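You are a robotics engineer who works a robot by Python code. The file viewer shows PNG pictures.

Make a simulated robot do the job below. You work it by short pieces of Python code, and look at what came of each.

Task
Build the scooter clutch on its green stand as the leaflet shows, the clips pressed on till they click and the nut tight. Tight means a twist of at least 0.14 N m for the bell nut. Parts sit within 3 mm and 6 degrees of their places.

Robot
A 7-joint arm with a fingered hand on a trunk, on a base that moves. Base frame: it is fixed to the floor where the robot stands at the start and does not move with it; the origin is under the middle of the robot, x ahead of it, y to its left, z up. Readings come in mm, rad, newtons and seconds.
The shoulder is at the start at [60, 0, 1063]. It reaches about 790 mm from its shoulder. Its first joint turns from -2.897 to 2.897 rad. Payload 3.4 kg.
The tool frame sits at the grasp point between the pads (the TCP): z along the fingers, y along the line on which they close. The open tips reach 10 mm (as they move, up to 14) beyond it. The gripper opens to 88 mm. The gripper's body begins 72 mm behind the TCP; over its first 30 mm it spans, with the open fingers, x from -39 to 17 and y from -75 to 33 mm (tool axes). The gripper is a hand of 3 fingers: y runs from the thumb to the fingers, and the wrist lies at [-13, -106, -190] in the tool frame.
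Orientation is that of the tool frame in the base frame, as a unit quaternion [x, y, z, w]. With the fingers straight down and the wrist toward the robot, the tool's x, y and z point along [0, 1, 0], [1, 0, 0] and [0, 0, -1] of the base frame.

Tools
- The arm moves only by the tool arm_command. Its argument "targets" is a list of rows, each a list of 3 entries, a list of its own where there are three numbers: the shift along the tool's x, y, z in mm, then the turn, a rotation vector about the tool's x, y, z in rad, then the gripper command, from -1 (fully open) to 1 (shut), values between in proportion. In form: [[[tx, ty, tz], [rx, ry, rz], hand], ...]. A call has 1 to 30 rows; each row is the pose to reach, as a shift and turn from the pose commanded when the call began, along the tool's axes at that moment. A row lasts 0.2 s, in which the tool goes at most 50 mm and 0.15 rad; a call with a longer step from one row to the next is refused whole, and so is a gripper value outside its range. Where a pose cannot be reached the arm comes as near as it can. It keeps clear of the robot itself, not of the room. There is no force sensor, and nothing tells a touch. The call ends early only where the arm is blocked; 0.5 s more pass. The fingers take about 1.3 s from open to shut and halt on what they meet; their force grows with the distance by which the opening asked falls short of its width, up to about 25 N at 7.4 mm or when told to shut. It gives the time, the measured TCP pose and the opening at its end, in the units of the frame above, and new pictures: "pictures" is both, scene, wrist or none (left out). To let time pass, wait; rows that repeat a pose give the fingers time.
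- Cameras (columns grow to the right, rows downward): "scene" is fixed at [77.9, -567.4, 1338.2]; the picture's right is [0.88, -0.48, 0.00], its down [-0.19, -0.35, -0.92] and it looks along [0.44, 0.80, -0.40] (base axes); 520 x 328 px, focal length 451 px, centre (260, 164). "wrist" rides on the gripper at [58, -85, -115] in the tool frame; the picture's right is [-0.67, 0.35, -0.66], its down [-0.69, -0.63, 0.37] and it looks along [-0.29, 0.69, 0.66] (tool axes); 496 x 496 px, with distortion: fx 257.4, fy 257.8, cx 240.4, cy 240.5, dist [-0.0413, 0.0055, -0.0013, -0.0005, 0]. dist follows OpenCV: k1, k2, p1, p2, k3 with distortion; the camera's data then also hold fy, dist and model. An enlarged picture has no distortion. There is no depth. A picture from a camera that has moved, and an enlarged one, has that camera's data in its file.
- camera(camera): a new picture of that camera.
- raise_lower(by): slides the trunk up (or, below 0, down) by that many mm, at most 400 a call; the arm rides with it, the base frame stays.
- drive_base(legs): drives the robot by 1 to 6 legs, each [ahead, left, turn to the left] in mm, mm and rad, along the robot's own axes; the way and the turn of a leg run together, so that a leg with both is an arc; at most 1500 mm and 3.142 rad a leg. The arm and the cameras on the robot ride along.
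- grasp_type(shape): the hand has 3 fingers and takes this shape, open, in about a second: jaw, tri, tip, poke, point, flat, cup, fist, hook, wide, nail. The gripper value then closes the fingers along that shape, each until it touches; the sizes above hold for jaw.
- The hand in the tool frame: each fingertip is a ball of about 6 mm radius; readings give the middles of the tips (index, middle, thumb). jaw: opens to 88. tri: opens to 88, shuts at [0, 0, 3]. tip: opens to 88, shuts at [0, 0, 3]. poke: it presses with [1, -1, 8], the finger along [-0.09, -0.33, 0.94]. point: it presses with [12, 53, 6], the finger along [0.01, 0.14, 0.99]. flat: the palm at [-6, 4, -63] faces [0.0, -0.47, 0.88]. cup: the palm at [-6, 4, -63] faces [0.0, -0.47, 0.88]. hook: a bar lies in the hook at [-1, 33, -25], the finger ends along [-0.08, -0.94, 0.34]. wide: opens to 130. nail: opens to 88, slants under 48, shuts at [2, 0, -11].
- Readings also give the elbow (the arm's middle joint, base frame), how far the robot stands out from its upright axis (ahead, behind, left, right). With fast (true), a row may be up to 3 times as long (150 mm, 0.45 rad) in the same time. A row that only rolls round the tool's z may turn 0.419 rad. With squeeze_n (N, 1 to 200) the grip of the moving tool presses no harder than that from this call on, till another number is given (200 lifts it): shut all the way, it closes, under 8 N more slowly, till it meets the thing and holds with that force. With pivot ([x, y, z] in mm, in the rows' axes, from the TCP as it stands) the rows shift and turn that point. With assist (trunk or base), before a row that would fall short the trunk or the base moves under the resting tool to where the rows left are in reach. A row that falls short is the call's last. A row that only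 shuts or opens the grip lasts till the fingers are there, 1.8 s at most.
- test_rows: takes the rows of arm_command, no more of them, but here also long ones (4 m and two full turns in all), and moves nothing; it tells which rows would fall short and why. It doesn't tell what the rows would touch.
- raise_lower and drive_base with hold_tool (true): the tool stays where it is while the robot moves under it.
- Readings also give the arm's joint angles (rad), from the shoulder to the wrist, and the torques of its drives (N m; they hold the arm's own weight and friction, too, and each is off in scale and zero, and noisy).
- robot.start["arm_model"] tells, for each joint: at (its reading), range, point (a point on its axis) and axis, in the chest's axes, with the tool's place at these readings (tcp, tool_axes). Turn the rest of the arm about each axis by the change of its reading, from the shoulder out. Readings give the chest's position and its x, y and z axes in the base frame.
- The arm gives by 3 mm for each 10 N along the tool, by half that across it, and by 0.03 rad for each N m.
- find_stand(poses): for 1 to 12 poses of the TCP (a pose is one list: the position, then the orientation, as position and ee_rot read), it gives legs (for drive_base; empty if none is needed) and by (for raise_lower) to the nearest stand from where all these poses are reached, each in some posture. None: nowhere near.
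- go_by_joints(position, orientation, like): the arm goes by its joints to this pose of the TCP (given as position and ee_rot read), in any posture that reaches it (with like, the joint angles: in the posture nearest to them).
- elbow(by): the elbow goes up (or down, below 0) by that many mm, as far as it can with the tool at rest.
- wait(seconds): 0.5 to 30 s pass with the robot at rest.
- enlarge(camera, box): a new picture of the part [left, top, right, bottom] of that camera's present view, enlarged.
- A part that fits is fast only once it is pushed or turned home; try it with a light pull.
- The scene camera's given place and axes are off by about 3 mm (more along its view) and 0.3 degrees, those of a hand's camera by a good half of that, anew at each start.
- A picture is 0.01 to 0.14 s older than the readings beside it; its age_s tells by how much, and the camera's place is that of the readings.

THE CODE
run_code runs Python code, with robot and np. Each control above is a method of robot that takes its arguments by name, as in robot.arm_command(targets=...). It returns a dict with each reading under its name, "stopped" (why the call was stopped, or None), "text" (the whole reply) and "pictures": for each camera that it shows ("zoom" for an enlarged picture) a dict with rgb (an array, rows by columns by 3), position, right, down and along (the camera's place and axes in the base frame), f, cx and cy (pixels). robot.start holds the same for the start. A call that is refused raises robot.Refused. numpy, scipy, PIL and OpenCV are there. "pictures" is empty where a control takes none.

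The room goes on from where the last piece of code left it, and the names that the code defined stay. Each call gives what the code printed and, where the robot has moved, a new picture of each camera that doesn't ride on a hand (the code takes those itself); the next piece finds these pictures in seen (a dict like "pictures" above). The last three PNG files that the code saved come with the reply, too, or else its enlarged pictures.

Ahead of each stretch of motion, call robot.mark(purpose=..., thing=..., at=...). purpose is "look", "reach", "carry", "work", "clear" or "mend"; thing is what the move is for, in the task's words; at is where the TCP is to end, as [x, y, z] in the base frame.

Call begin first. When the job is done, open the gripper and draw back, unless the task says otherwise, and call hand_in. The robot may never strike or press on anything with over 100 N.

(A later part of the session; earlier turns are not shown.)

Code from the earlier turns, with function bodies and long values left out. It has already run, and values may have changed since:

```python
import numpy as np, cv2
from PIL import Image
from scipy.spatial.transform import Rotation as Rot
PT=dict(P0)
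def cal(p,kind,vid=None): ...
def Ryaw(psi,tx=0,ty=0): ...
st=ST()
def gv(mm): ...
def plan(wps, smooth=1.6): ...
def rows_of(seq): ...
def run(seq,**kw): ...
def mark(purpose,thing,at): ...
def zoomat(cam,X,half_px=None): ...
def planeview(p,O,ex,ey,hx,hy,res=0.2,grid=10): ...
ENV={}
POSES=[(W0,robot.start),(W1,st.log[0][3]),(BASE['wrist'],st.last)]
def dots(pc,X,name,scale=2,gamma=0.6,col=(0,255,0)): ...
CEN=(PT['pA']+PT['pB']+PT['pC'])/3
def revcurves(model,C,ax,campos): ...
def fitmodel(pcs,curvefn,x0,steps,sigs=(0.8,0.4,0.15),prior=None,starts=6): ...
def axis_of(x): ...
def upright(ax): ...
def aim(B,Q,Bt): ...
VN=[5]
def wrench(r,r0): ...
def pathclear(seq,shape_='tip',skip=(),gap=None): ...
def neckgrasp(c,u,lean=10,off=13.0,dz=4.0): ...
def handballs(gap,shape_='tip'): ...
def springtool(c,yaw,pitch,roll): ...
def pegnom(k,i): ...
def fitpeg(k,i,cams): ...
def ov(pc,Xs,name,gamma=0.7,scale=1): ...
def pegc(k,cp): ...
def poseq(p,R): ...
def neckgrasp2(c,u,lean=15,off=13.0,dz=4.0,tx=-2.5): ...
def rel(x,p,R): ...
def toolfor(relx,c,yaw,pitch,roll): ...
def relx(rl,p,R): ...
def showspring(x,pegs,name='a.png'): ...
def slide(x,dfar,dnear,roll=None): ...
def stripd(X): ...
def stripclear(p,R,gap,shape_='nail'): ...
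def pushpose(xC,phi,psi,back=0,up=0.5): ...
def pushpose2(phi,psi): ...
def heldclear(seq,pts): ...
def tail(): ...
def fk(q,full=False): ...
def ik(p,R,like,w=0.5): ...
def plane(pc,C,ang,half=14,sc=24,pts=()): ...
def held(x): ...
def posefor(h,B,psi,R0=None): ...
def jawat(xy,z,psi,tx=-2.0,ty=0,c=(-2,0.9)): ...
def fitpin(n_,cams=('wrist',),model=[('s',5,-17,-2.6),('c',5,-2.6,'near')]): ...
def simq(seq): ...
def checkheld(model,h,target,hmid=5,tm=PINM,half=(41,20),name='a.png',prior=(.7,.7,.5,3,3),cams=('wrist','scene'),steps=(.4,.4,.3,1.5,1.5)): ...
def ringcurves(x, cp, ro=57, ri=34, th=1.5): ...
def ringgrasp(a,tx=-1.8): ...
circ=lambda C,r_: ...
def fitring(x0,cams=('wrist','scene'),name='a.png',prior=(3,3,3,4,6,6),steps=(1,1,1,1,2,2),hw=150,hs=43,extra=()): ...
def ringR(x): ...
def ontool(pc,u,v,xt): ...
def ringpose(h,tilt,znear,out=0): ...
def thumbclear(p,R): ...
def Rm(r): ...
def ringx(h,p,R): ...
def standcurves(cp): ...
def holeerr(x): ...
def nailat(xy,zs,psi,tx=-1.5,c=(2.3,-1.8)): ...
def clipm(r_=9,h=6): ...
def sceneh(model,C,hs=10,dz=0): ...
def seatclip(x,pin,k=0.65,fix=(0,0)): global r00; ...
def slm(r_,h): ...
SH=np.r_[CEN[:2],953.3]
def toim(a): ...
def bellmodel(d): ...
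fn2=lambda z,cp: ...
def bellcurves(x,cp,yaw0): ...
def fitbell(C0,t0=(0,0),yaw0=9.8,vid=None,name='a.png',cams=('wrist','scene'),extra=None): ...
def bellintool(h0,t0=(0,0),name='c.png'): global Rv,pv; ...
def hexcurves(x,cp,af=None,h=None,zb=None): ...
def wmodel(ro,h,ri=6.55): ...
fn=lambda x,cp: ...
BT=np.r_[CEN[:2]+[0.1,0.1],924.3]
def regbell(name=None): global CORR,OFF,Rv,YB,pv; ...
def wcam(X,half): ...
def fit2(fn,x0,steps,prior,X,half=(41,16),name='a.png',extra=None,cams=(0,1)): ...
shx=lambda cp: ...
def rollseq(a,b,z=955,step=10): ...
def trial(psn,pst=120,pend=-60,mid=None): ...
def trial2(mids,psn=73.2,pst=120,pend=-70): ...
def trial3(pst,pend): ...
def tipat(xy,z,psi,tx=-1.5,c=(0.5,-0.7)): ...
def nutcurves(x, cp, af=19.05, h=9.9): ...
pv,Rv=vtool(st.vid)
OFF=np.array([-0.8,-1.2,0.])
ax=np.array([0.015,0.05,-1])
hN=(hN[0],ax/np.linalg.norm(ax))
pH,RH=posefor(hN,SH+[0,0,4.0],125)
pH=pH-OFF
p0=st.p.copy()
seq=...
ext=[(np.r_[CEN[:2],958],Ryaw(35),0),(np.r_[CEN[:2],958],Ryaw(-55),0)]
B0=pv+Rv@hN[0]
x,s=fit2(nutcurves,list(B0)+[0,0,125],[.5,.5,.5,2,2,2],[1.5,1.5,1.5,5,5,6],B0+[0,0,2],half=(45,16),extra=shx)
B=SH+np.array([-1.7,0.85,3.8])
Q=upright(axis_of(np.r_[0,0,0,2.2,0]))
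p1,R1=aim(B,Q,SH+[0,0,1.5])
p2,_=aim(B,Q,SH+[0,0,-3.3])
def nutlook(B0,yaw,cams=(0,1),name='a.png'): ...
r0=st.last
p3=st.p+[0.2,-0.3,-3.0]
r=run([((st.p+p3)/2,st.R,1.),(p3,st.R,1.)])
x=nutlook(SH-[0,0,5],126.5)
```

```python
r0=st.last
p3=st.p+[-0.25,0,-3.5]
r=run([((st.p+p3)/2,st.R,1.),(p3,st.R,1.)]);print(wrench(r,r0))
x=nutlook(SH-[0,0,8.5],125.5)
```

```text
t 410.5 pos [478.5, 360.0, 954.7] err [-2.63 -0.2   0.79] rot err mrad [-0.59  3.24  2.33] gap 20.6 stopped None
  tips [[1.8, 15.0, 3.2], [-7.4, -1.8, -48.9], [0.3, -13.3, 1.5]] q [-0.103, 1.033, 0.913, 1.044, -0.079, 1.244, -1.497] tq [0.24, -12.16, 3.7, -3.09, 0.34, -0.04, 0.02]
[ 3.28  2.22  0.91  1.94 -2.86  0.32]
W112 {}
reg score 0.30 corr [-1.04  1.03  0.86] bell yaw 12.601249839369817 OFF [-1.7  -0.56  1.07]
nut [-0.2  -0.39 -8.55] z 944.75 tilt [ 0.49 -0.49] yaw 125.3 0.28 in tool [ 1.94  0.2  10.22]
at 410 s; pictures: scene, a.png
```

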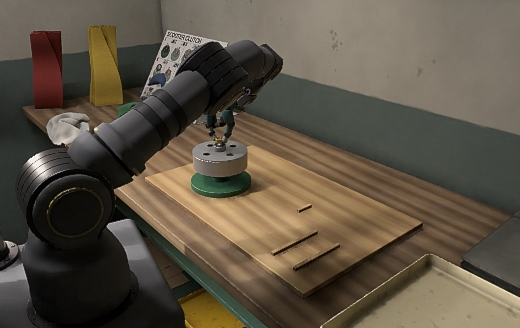

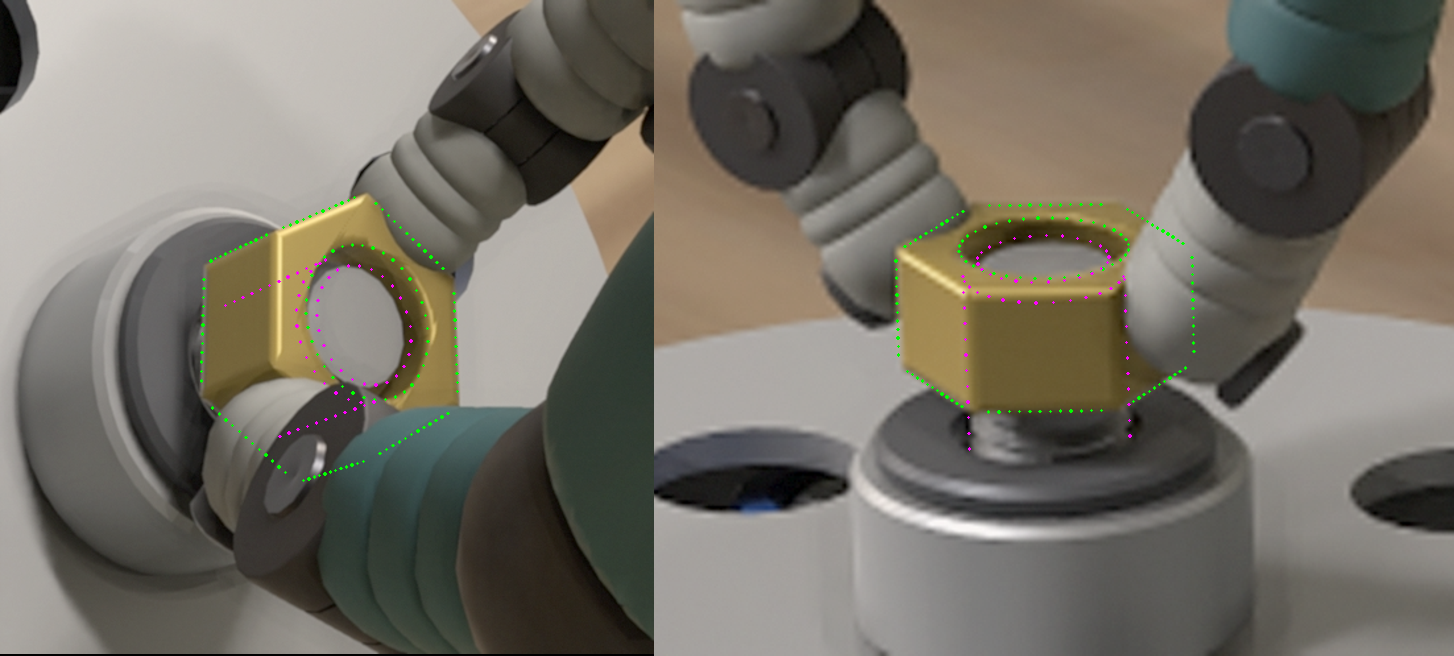

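```python
HP=np.array([1.0,0.9,6.0])
AX=st.p+st.R@HP;print(AX,st.R[:,2],np.degrees(np.arctan2(st.R[1,1],st.R[0,1])))
def at(psi,z): 
    R=Ryaw(psi);return np.r_[AX[:2],z-6.0]-R@HP,R
def psinow(): return np.degrees(np.arctan2(st.R[1,1],st.R[0,1]))
def ramp(n,k=2.5):
    v=np.minimum(1,np.minimum((np.arange(n)+.75)/k,(n-np.arange(n)-.25)/k));return np.cumsum(v)/v.sum()
def roll(a,b,z0,z1,g,n): return [at(a+(b-a)*s,z0+(z1-z0)*s)+(g,) for s in ramp(n)]
a=psinow();z0=st.p[2]-0.8
first=[at(a,z0)+(1.,)]
seq=roll(a,a-180,z0,z0-1.0,1.,18)
print(robot.test_rows(targets=rows_of(first+seq))['text'][:200])
print(np.round(np.diff([a]+[np.degrees(np.arctan2(R[1,1],R[0,1])) for p,R,g in seq]),1))
```

```text
[479.78 360.55 947.92] [-0.    0.03 -1.  ] 125.04873190038842
every row is in reach
fingertips at the last pose, as now bent (base frame): [[487.0, 348.0, 949.0], [471.0, 357.0, 1001.0], [471.0, 370.0, 950.0]]
[ -3.4  -7.9 -11.2 -11.2 -11.2 -11.2 -11.2 -11.2 -11.2 -11.2 -11.2 -11.2 -11.2 -11.2 -11.2 -11.2  -7.9  -3.4]
at 410 s; pictures: scene
```

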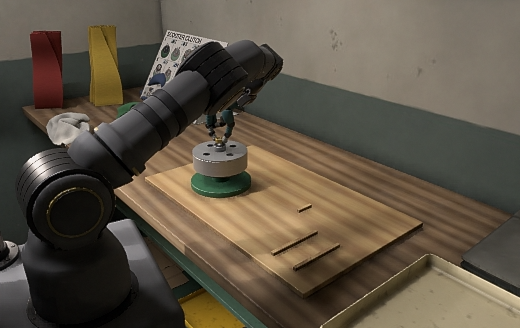

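```python
R00=st.R.copy();z00=AX[2]
seq=[]
for i,s in enumerate(ramp(23,2.0)):
    R=Rot.from_euler('z',-180*s,degrees=True).as_matrix()@R00
    seq.append((np.r_[AX[:2],z00-0.8*min(1,(i+1)/2)-0.9*s]-R@HP,R,1.))
mark('work','bell nut',seq[-1][0])
r0=st.last
r=run(seq)
x=nutlook(np.r_[SH[:2],944.0],-54.7)
```

```text
t 415.4 pos [477.5, 359.8, 952.8] err [-0.93 -1.11  0.59] rot err mrad [ 1.18 -5.04  8.69] gap 21.0 stopped None
  tips [[0.8, 14.0, 2.1], [-7.4, -1.8, -48.9], [0.0, -13.0, 0.4]] q [-1.267, 0.99, -0.616, 0.942, -0.147, 1.491, 1.822] tq [0.95, -11.74, -2.18, -4.04, -0.29, -0.17, 0.13]
W113 {}
reg score 0.28 corr [-1.01 -0.55  1.04] bell yaw 12.51822862612382 OFF [-1.6  -1.76  1.06]
nut [ 0.    0.01 -9.24] z 944.06 tilt [-0.03  0.1 ] yaw -52.1 0.29 in tool [1.11 0.16 9.21]
at 415 s; pictures: scene, a.png
```

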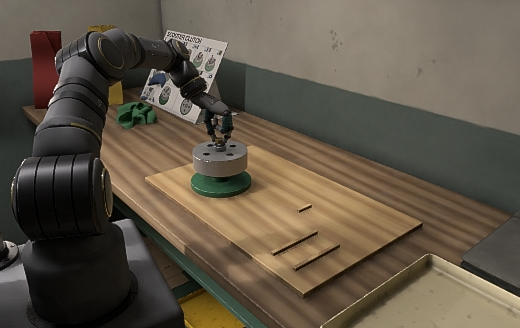

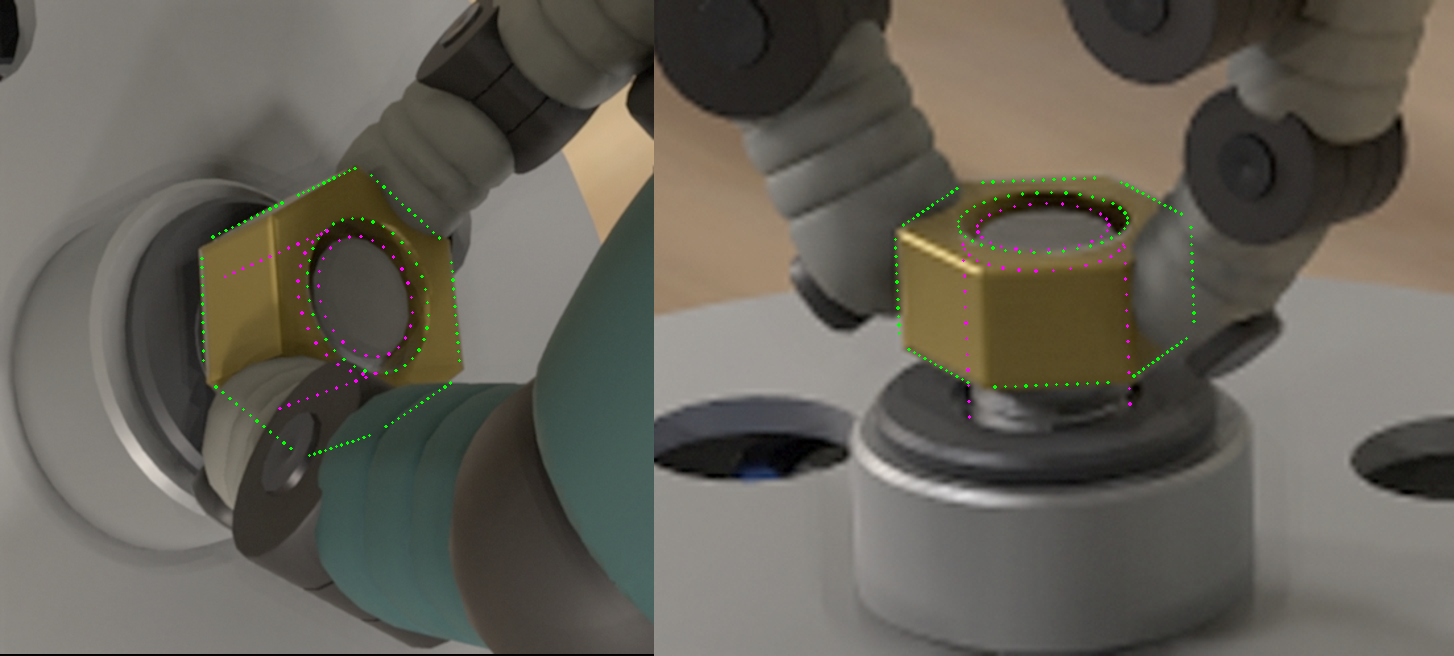

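```python
AX=np.array([479.6,360.6,0.])
def cycle(zn,yaw,turn=182.5,sq=9,hz=8.8,n=16,pitch=1.5):
    # zn: nut bottom now, yaw: direction of the flats to grip
    a=psinow();z=zn+hz
    s=[(st.p,st.R,gv(33))]
    back=roll(a,yaw,st.p[2],z,gv(33),11)
    back[-1]=back[-1][:2]+(gv(27),);back[-2]=back[-2][:2]+(gv(30),)
    s+=back+[back[-1][:2]+(1.,)]
    s+=roll(yaw,yaw-turn,z,z-pitch*turn/360,1.,n)
    mark('work','bell nut',s[-1][0])
    return run(s,squeeze_n=sq)
r=cycle(944.06,128)
x=nutlook(np.r_[SH[:2],943.3],-52.)
```

```text
t 424.0 pos [478.2, 358.0, 953.3] err [-0.06 -2.75  1.2 ] rot err mrad [-4.42  0.69  2.4 ] gap 12.2 stopped None
  tips [[0.4, 13.5, 4.0], [-6.5, -1.9, -49.1], [0.2, -14.7, 1.5]] q [-1.264, 0.96, -0.6, 0.983, -0.148, 1.457, 1.826] tq [-0.85, -12.99, -1.31, -5.15, 0.1, -0.26, 0.08]
W114 {}
reg score 0.29 corr [-0.37  0.57 -0.63] bell yaw 12.387877002789047 OFF [-0.86 -2.79  0.23]
nut [ 0.02  0.01 -9.84] z 943.46 tilt [ 0.36 -0.31] yaw -52.1 0.30 in tool [ 1.26 -0.88  8.87]
at 424 s; pictures: scene, a.png
```

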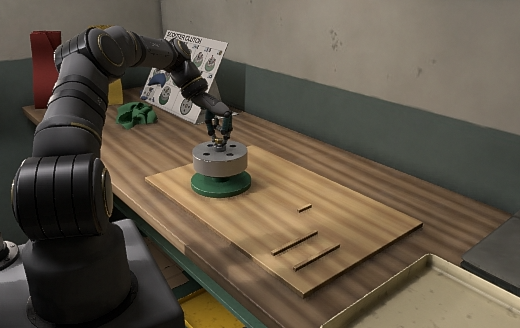

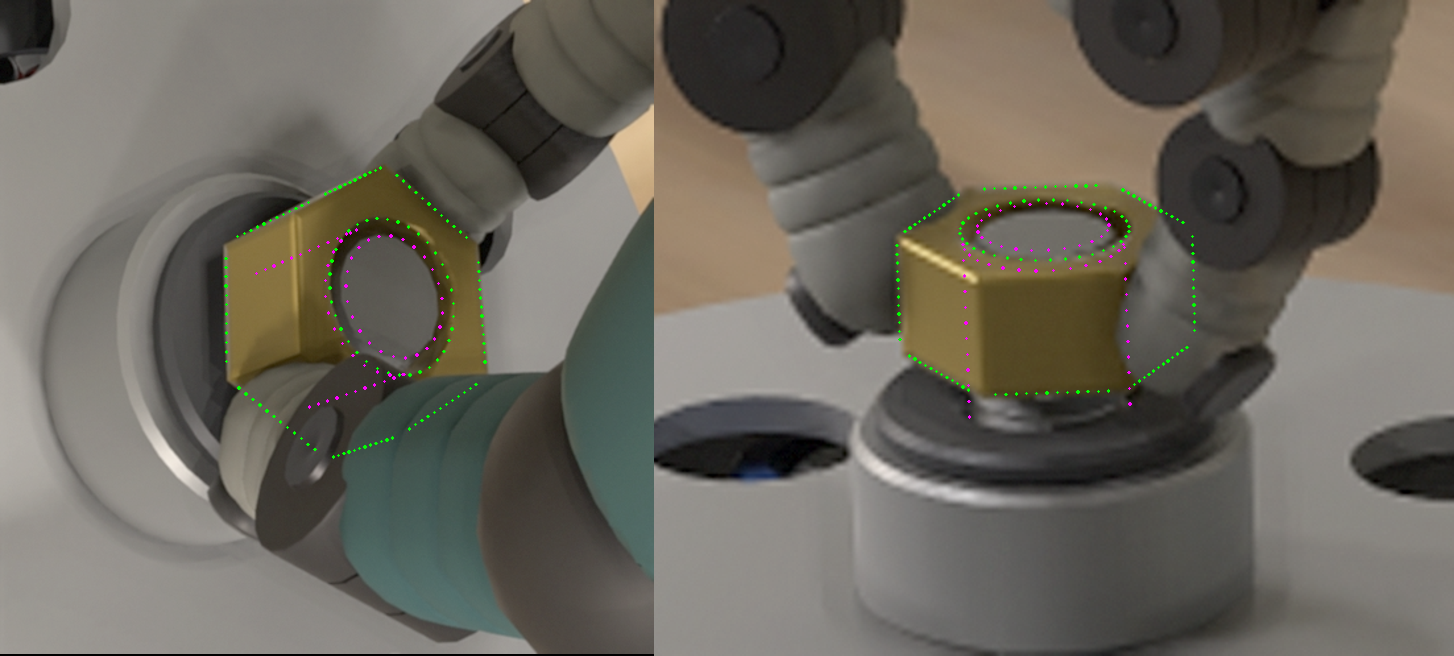

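```python
ZN=[944.75,944.06,x[2]]
for k in range(2):
    r=cycle(ZN[-1],x[5]+180,hz=9.8,pitch=1.35)
    x=nutlook(np.r_[SH[:2],ZN[-1]-0.65],-52.,name='ab'[k]+'.png');ZN.append(x[2])
    if abs(x[5]+52)>8 or r['stopped']: break
print(np.round(ZN,2))
```

```text
t 432.1 pos [478.0, 358.3, 953.4] err [-0.26 -2.45  0.83] rot err mrad [ 3.12 -3.2   4.03] gap 12.7 stopped None
  tips [[0.4, 13.5, 4.0], [-7.6, -2.1, -48.3], [-0.6, -12.2, 2.9]] q [-1.274, 0.956, -0.618, 0.995, -0.131, 1.447, 1.824] tq [0.06, -13.91, -2.72, -5.74, -0.48, -0.44, 0.18]
W115 {}
reg score 0.29 corr [ 0.74  0.84 -1.03] bell yaw 12.493838914035601 OFF [-1.15 -2.44 -0.26]
nut [  0.12  -0.05 -10.54] z 942.76 tilt [-0.78  0.69] yaw -52.1 0.28 in tool [ 1.29 -0.29  9.56]
t 440.6 pos [478.1, 361.0, 951.5] err [-0.16  0.25 -0.38] rot err mrad [-0.69 -4.42  1.46] gap 15.5 stopped None
  tips [[-0.2, 12.7, 3.3], [-7.6, -2.1, -48.3], [-1.0, -13.4, 2.6]] q [-1.29, 0.976, -0.658, 0.984, -0.099, 1.449, 1.81] tq [0.18, -13.63, -2.85, -5.54, -0.41, -0.6, 0.21]
W116 {}
reg score 0.29 corr [-0.82 -0.79  1.12] bell yaw 12.486661925682455 OFF [-0.91 -1.91  0.12]
nut [ -0.1   -0.04 -11.02] z 942.28 tilt [0.15 0.14] yaw -51.3 0.28 in tool [ 0.59 -0.17  9.72]
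[944.75 944.06 943.46 942.76 942.28]
at 441 s; pictures: scene, a.png, b.png
```

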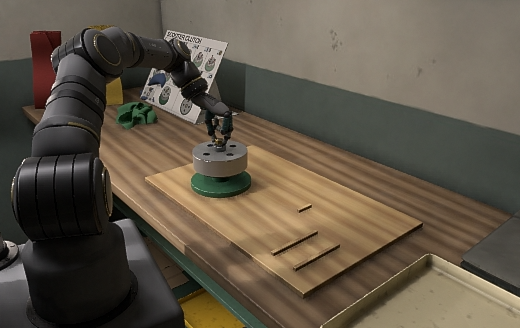

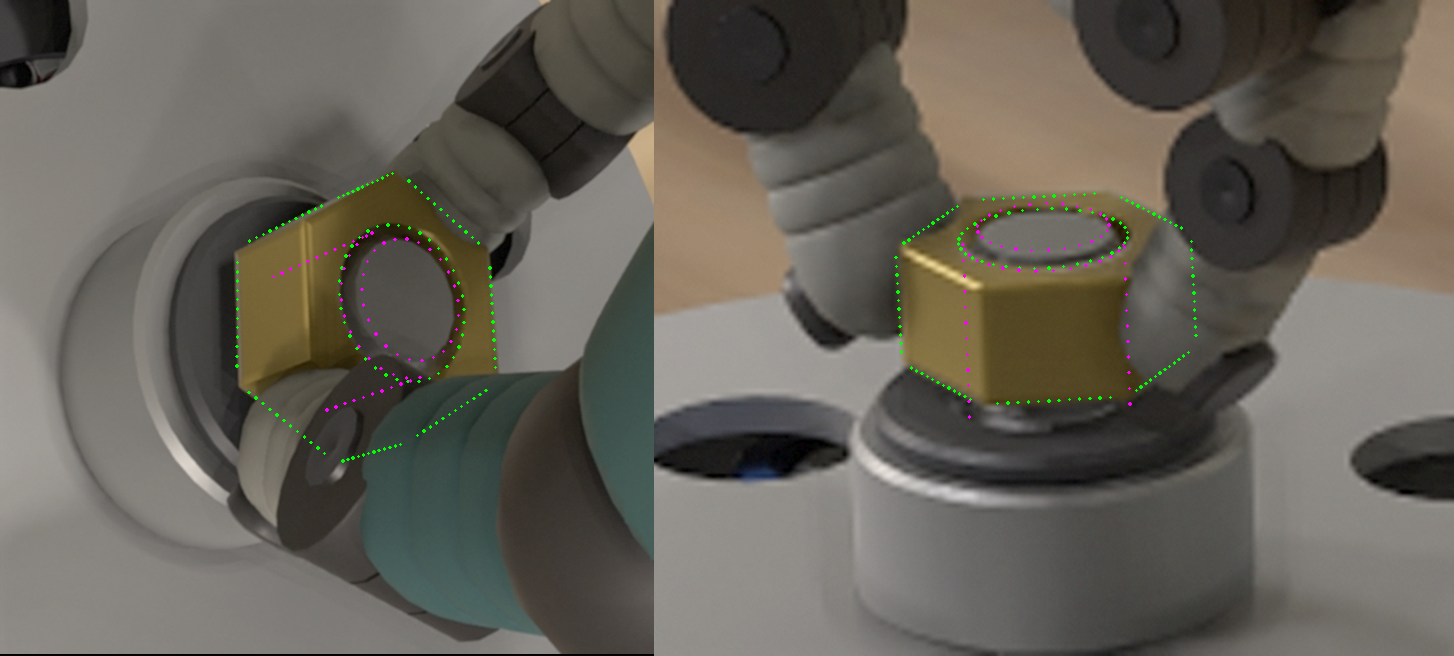

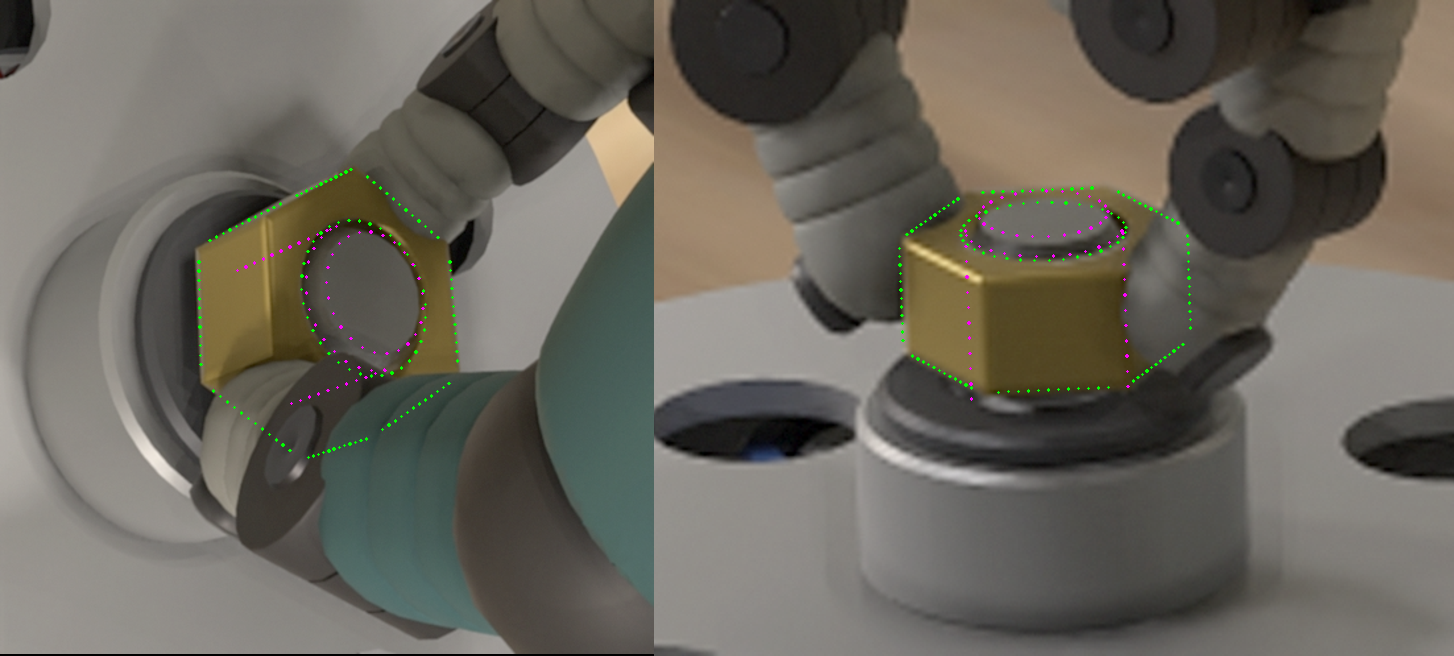

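```python
for k in range(3):
    zn=944.72-0.625*(len(ZN)-1)
    r=cycle(zn,x[5]+180,hz=10.2,pitch=1.25)
    x=nutlook(np.r_[SH[:2],zn-0.62],-52.,name='a.png');ZN.append(x[2])
    if abs(x[5]+52)>8 or r['stopped']: break
print(np.round(ZN,2))
ps=cal(zoomat('scene',np.r_[SH[:2],941],12),'scene')
rt=np.array(ps['right'])*[1,1,0]
for nm,M,z0 in (('washer top',[('c',12.2,0,'near'),('c',12.9,-0.7,'near')],939.2),('hub top',[('c',14.05,0,'near'),('c',14.75,-0.7,'near'),('c',14.75,-12.8,'near')],937.1)):
    fn=lambda z,cp:revcurves(M,np.r_[SH[:2],z0]+z[0]*rt+[0,0,z[1]],[0,0,1],cp)
    z,s=fitmodel([ps],fn,[0,0],[.2,.3],prior=np.array([1,1]),sigs=(.2,.1));print(nm,z[0],z0+z[1],s)
    if nm=='washer top': X=fn(z,np.array(ps['position']))[0]
ov(ps,[(X,(0,255,0)),(nutcurves(x,np.array(ps['position']))[0],(255,0,255))],'b.png',gamma=.55,scale=2)
```

```text
t 449.1 pos [476.5, 359.7, 951.1] err [-1.76 -1.03 -0.69] rot err mrad [-5.67  4.46  0.35] gap 16.2 stopped None
  tips [[-0.2, 12.7, 3.3], [-7.6, -2.1, -48.3], [0.5, -14.0, 2.0]] q [-1.283, 0.967, -0.634, 0.993, -0.12, 1.445, 1.805] tq [-1.41, -13.09, -2.23, -5.47, -0.28, -0.25, 0.13]
W117 {}
reg score 0.29 corr [-0.46  0.28  0.51] bell yaw 12.442603070507525 OFF [-1.43 -2.55 -0.54]
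nut [ -0.1    0.12 -11.65] z 941.65 tilt [ 0.28 -0.41] yaw -51.9 0.27 in tool [ 1.59 -0.51  9.59]
t 457.6 pos [477.9, 359.5, 950.7] err [-0.36 -1.25 -0.46] rot err mrad [-4.42  0.68  0.73] gap 16.3 stopped None
  tips [[-0.2, 12.7, 3.3], [-8.2, -2.8, -48.6], [0.5, -14.0, 2.0]] q [-1.29, 0.97, -0.651, 0.993, -0.106, 1.445, 1.81] tq [0.85, -13.29, -3.14, -5.1, -0.65, -0.37, 0.18]
W118 {}
reg score 0.29 corr [ 0.79 -0.32  0.27] bell yaw 12.501628122993289 OFF [-1.22 -2.9  -0.59]
nut [  0.09   0.08 -12.25] z 941.05 tilt [-0.11 -0.68] yaw -53.6 0.25 in tool [ 1.69 -0.75  9.53]
t 466.1 pos [478.4, 360.0, 950.4] err [ 0.13 -0.79 -0.14] rot err mrad [-0.75 -4.41  1.94] gap 15.2 stopped None
  tips [[-0.2, 12.7, 3.3], [-7.4, -1.2, -49.8], [0.4, -13.8, 2.4]] q [-1.293, 0.998, -0.686, 0.962, -0.066, 1.471, 1.815] tq [-0.27, -13.44, -2.34, -5.16, -0.23, -0.41, 0.15]
W119 {}
reg score 0.29 corr [-0.11 -0.67  0.24] bell yaw 12.393284321237385 OFF [-0.88 -2.48 -0.23]
nut [ -0.07   0.41 -12.62] z 940.68 tilt [ 1.41 -4.92] yaw -54.2 0.22 in tool [ 1.17 -1.    9.62]
[944.75 944.06 943.46 942.76 942.28 941.65 941.05 940.68]
washer top -0.18127365293139044 938.4499107191722 0.2749621694773325
hub top 0.033146288359303666 937.4076837265595 0.31814761325449825
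at 466 s; pictures: scene, a.png, b.png
```

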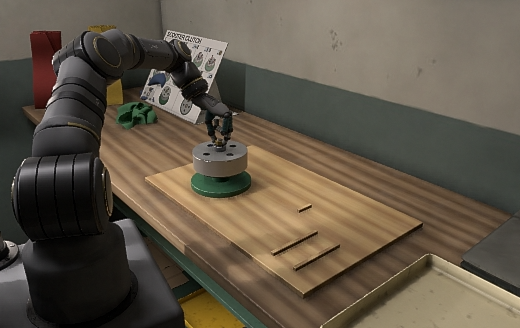

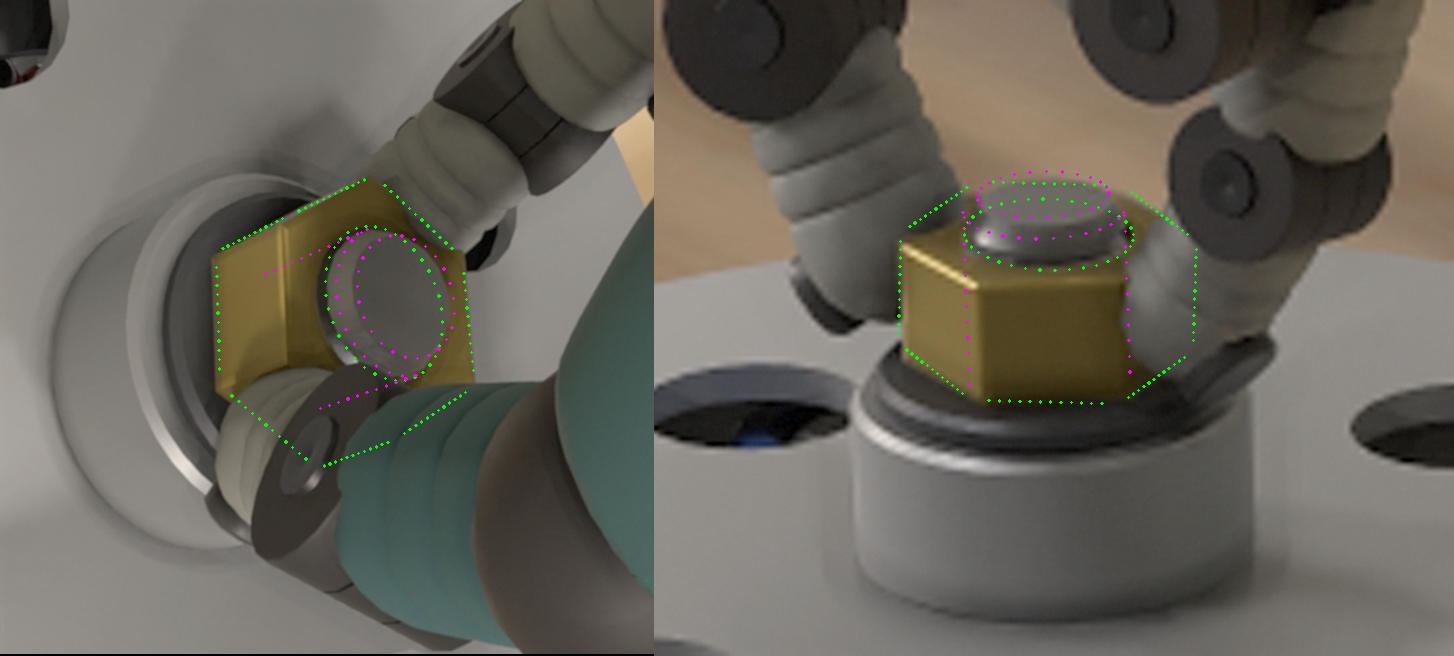

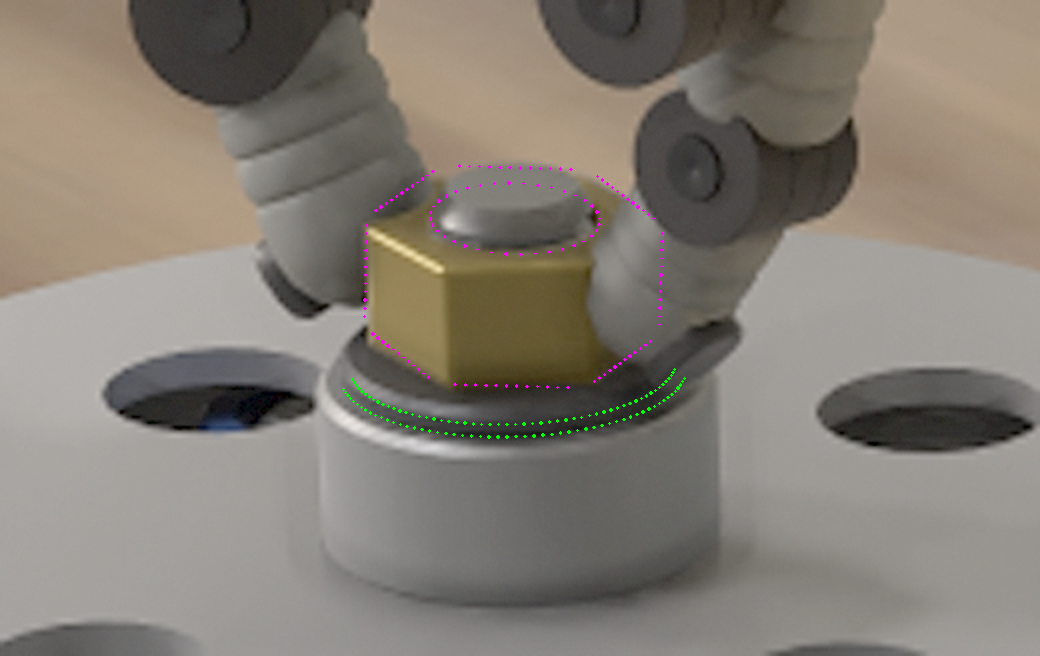

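```python
def nutc(z,cp):
    P,T=hexcurves([CEN[0],CEN[1],z[1]],np.array(cp),19.05,9.9,z[0]);return P,T
def nutyaw(zn,yaws,name='a.png'):
    regbell();best=None
    pcs=[wcam(np.r_[SH[:2],zn+2],45),cal(zoomat('scene',np.r_[SH[:2],zn+2],16),'scene')]
    for y0 in yaws:
        z,s=fitmodel(pcs,nutc,[zn,y0],[.3,3],prior=np.array([1.,20]),sigs=(.4,.2),starts=2)
        if best is None or s>best[1]:best=(z,s)
    z,s=best
    ims=[ov(pc,[(nutc(z,pc['position'])[0],(0,255,0))],None,scale=sc) for pc,sc in zip(pcs,(1.32,2))]
    im=Image.new('RGB',(ims[0].width+800,656));im.paste(ims[0],(0,0));im.paste(ims[1].crop((120,0,920,656)),(ims[0].width,0));im.save(name)
    print('nut z %.2f yaw %.1f lag %.1f score %.2f'%(z[0],z[1],(z[1]-psinow()+30)%60-30,s));return z
z=nutyaw(940.4,[-52],name='b.png')
r=cycle(940.4,z[1]+180,hz=10.5,pitch=1.25)
z=nutyaw(939.8,[-52,-37,-22,-7])
```

```text
W120 {}
reg score 0.29 corr [-0.1  -0.69  0.18] bell yaw 12.359886856965208 OFF [-0.88 -2.49 -0.29]
nut z 940.33 yaw -54.0 lag 2.2 score 0.26
t 474.5 pos [478.1, 360.0, 951.0] err [-0.17 -0.8   0.73] rot err mrad [ 4.99 -2.68  1.  ] gap 14.4 stopped None
  tips [[1.5, 13.2, 3.4], [-6.6, -2.1, -48.4], [0.4, -13.8, 2.4]] q [-1.283, 0.99, -0.663, 0.963, -0.082, 1.471, 1.831] tq [-0.04, -13.87, -3.11, -4.8, -0.49, -0.71, 0.23]
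W121 {}
reg score 0.29 corr [-0.38  0.39  0.16] bell yaw 12.313829019074108 OFF [-1.19 -2.56  0.77]
nut z 939.70 yaw -54.5 lag 2.0 score 0.24
at 475 s; pictures: scene, b.png, a.png
```

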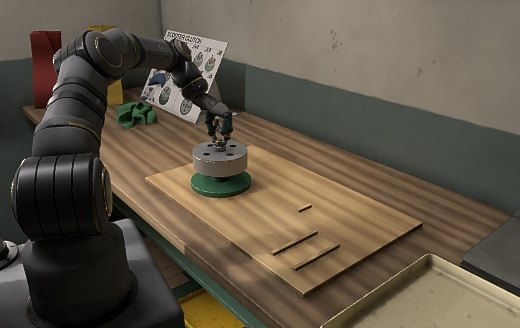

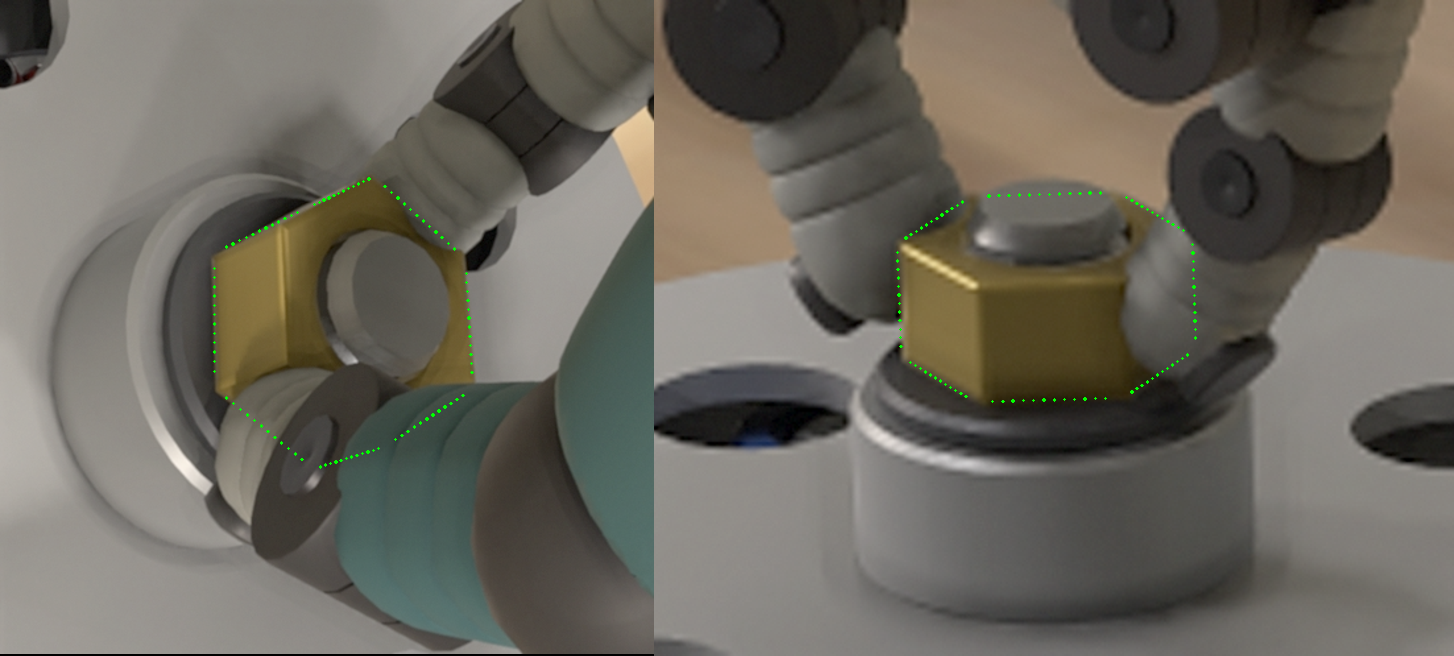

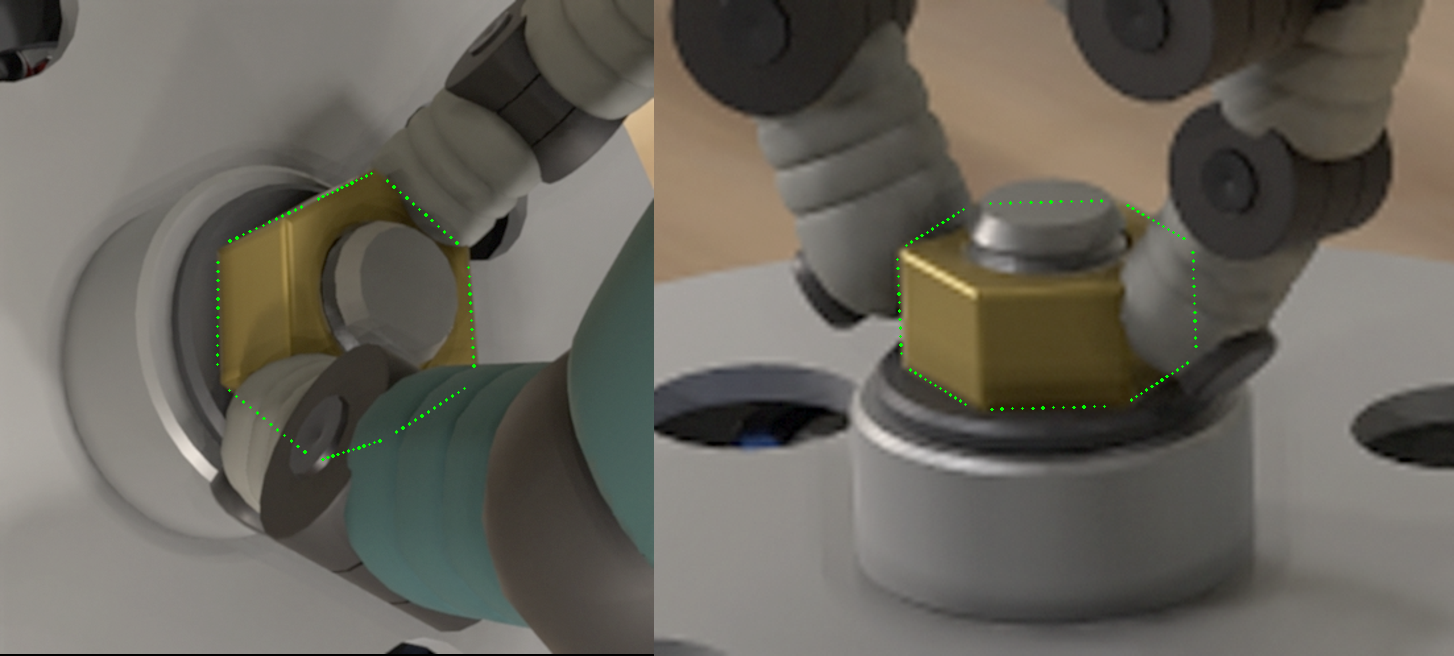

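```python
AX=np.array([479.5,360.8,0.])
def att(psi,z,tx=-2.0):
    R=Ryaw(psi,tx);return np.r_[AX[:2],z-6.0]-R@HP,R
yaw=z[1]+180;zt=939.7+9.2
s=[(st.p,st.R,gv(33))]
back=roll(psinow(),yaw,st.p[2],zt,gv(33),11)
back[-1]=att(yaw,zt)+(gv(27),);back[-2]=back[-2][:2]+(gv(30),)
print(np.linalg.norm(Rot.from_matrix(back[-2][1].T@back[-1][1]).as_rotvec()))
s+=back+[back[-1][:2]+(1.,)]*2
s+=[att(yaw-80*u,zt-0.28*u)+(1.,) for u in ramp(11,1.8)]
mark('work','bell nut',s[-1][0])
r=run(s,squeeze_n=18)
z=nutyaw(939.4,[psinow()+2,psinow()+17,psinow()+32])
TQ=[(psinow(),z[1],r)]
```

```text
0.11148058756487349
t 482.4 pos [477.2, 358.4, 950.0] err [-2.24 -0.91  1.42] rot err mrad [-1.43 -2.55  7.04] gap 12.7 stopped None
  tips [[2.7, 12.6, 3.6], [-6.6, -2.1, -48.4], [-3.9, -11.8, 1.7]] q [-0.614, 0.405, 0.127, 1.798, 0.014, 0.264, -0.099] tq [0.6, -10.65, -0.63, -4.35, -0.1, -0.2, 0.14]
W122 {}
reg score 0.28 corr [-1.41 -0.15  0.03] bell yaw 11.414613214635807 OFF [-0.86 -0.78  0.43]
nut z 940.10 yaw 68.2 lag 22.7 score 0.23
at 482 s; pictures: scene, a.png
```

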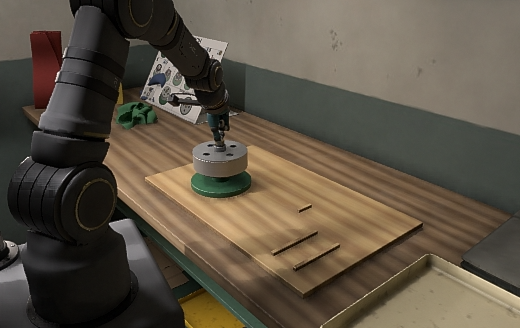

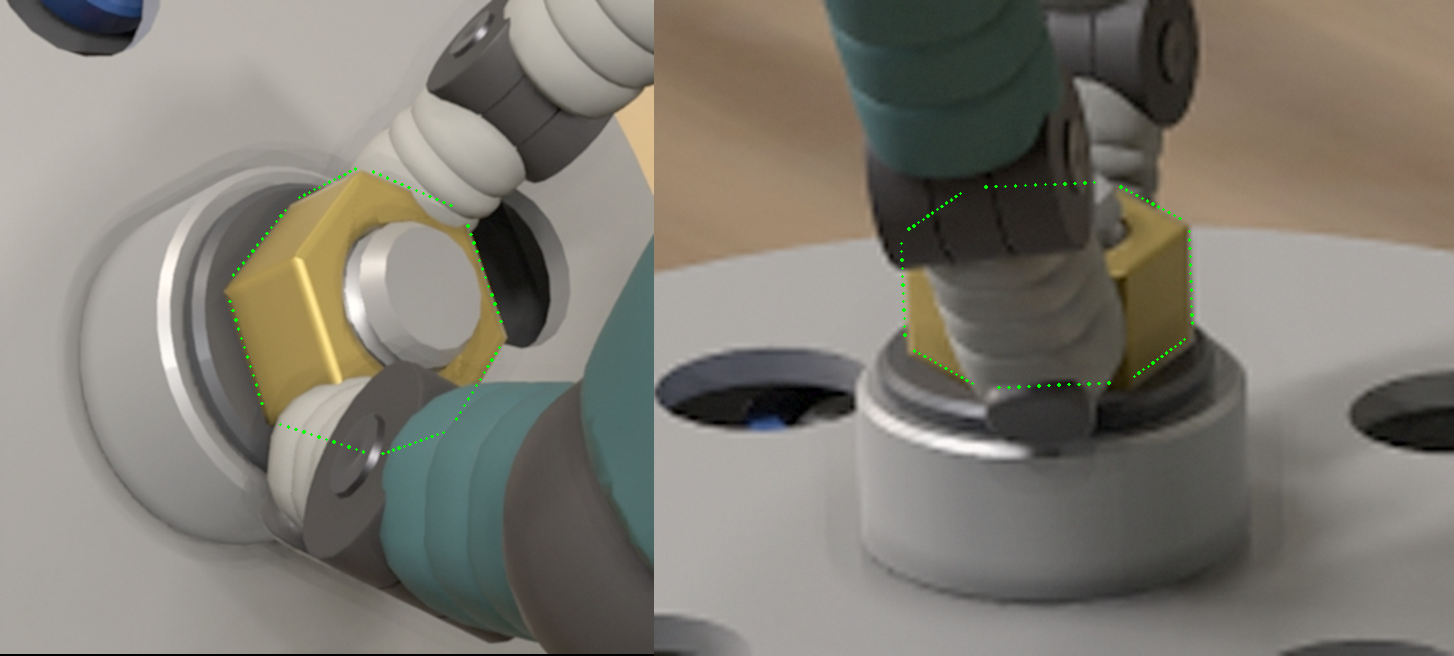

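```python
def tq(n=1):
    r=robot.camera(camera='scene');return r.keys()
print(list(tq()))
a=psinow();zt=st.p[2]
s=[att(a-13*u,948.6)+(1.,) for u in ramp(4,1.5)]
mark('work','bell nut',s[-1][0])
r=run(s,squeeze_n=23)
z=nutyaw(939.5,[68,60,52])
TQ.append((psinow(),z[1],r))
```

```text
['stopped', 'text', 'taken', 'pictures']
t 484.3 pos [477.1, 358.7, 950.1] err [-2.   -0.66  1.54] rot err mrad [ 3.31  3.37 14.72] gap 11.5 stopped None
  tips [[0.8, 12.8, 2.2], [-6.6, -2.1, -48.4], [-2.2, -12.8, 1.9]] q [-0.984, 0.408, -0.239, 1.801, -0.138, 0.279, 0.337] tq [0.34, -10.25, -0.55, -3.83, 0.11, 0.06, 0.18]
W123 {}
reg score 0.26 corr [ 0.31 -0.19  0.22] bell yaw 10.997135163081296 OFF [-0.53 -0.88  0.35]
nut z 939.69 yaw 52.1 lag 19.5 score 0.20
at 484 s; pictures: scene, a.png
```

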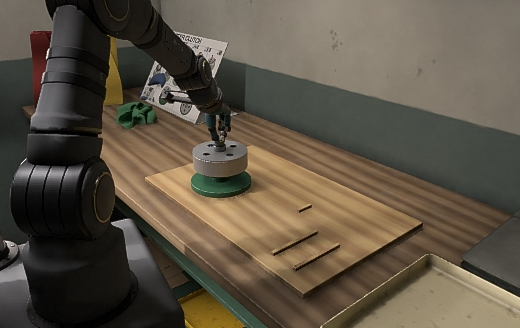

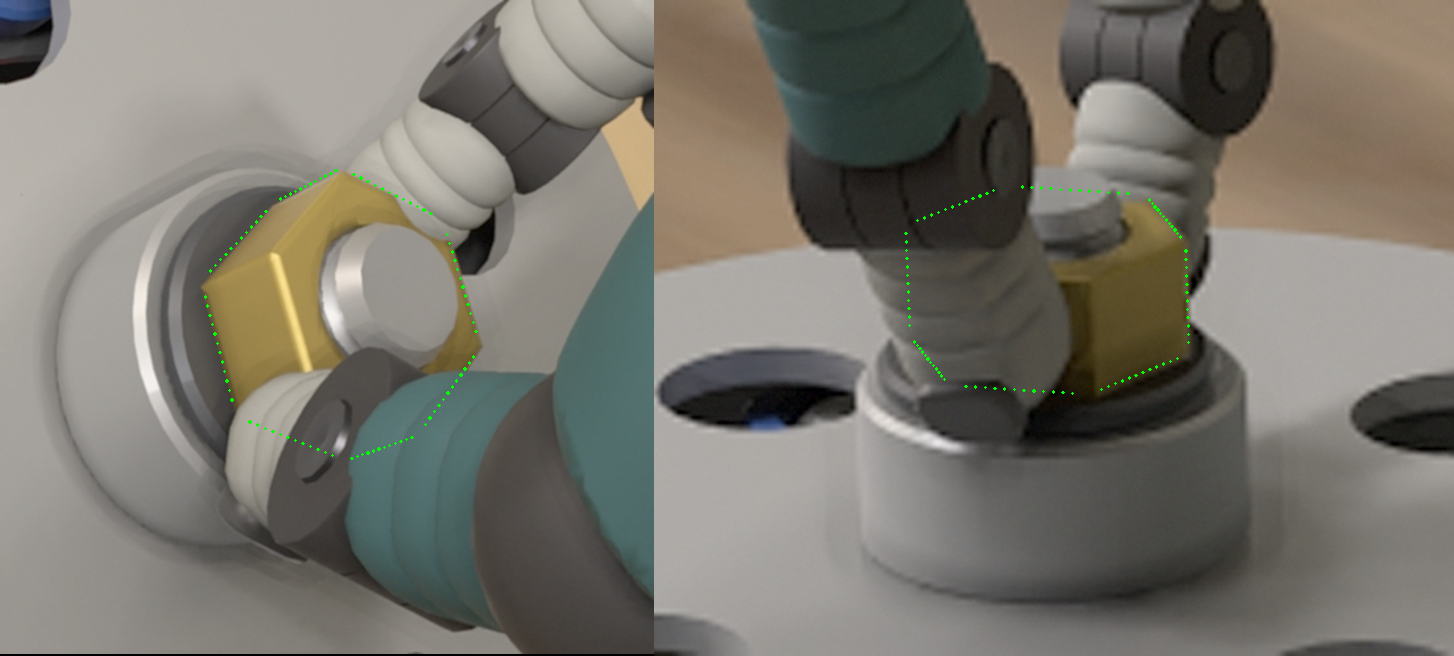

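```python
a=psinow()
s=[att(a-24*u,948.6+0.4*u)+(1.,) for u in ramp(5,1.5)]
mark('work','bell nut',s[-1][0])
r=run(s)
z=nutyaw(939.4,[52,40,28])
TQ.append((psinow(),z[1],r))
```

```text
t 485.8 pos [477.0, 358.3, 950.3] err [-1.55 -1.35  1.34] rot err mrad [-1.64  2.14 16.55] gap 11.6 stopped None
  tips [[1.2, 12.8, 4.1], [-6.6, -2.1, -48.4], [-1.1, -13.0, 2.5]] q [-1.421, 0.539, -0.661, 1.721, -0.271, 0.473, 0.962] tq [0.45, -9.36, -2.52, -4.45, 0.12, 0.21, 0.32]
W124 {}
reg score 0.25 corr [1.58 0.22 0.77] bell yaw 4.950164357777074 OFF [ 0.07 -1.4   0.41]
nut z 939.39 yaw 28.3 lag 19.7 score 0.15
at 486 s; pictures: scene, a.png
```

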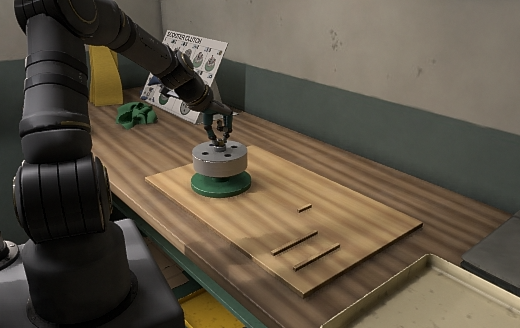

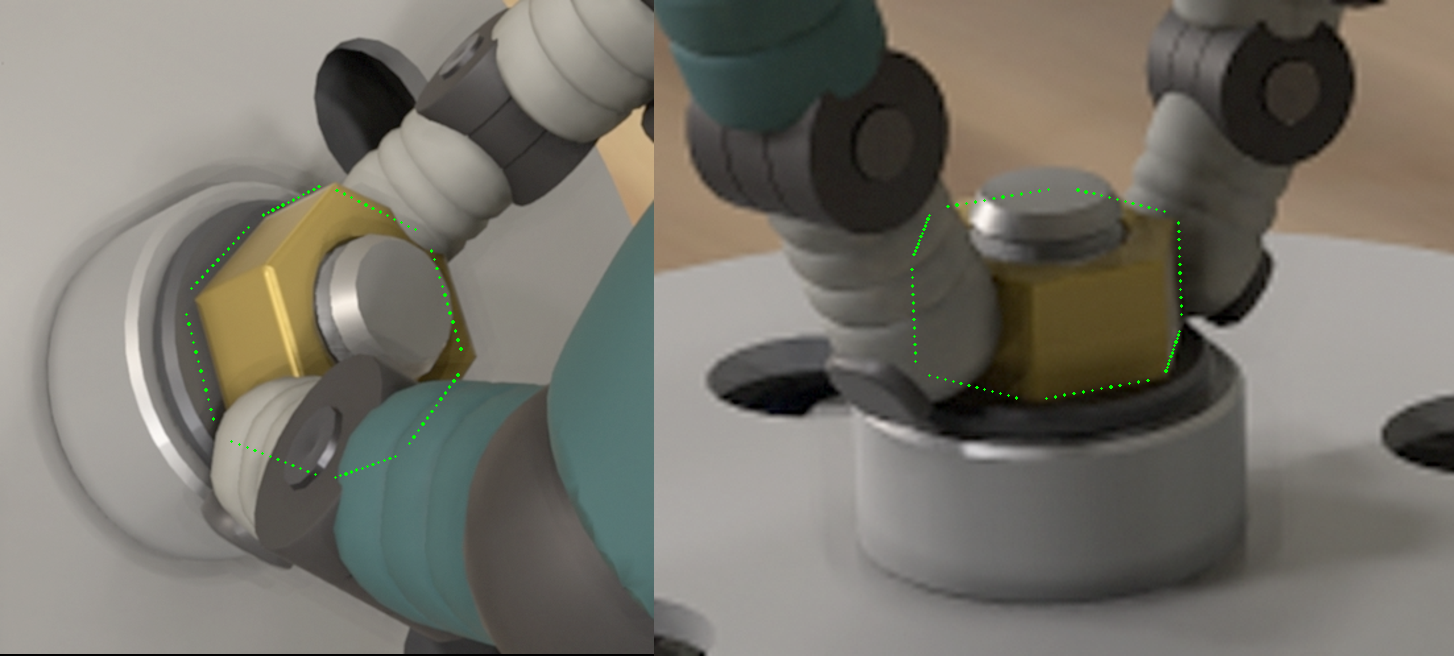

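```python
ims=[]
def vidpic(n):
    return POSES[n-VN[0]-1][0],'W%d'%n
for n in(104,122,123,124):
    b,vid=vidpic(n);pc=cal(b,'wrist',vid)
    im=planeview(pc,np.r_[CEN[:2],846.5]+[-30,0,0],[0,-1,0],[-1,0,0],85,55,res=0.22,grid=0)
    ims.append(Image.fromarray((255*(np.array(im)/255.)**0.7).astype(np.uint8)))
W=ims[0].width;H=ims[0].height;o=Image.new('RGB',(2*W,2*H))
for i,im in enumerate(ims):o.paste(im,((i%2)*W,(i//2)*H))
o.save('a.png')
pc=wcam(BT,130)
X=np.concatenate([revcurves([('c',9,0,'all'),('c',2.4,0,'all')],PT[n],[0,0,1],np.array(pc['position']))[0] for n in('pA','pB','pC')])
ov(pc,[(X,(255,255,0))],'b.png',scale=2.4,gamma=.6)
dots(cal(zoomat('scene',np.r_[CEN[:2],880],50),'scene'),[],'c.png',scale=2.2)
```

```text
at 486 s; pictures: a.png, b.png, c.png
```

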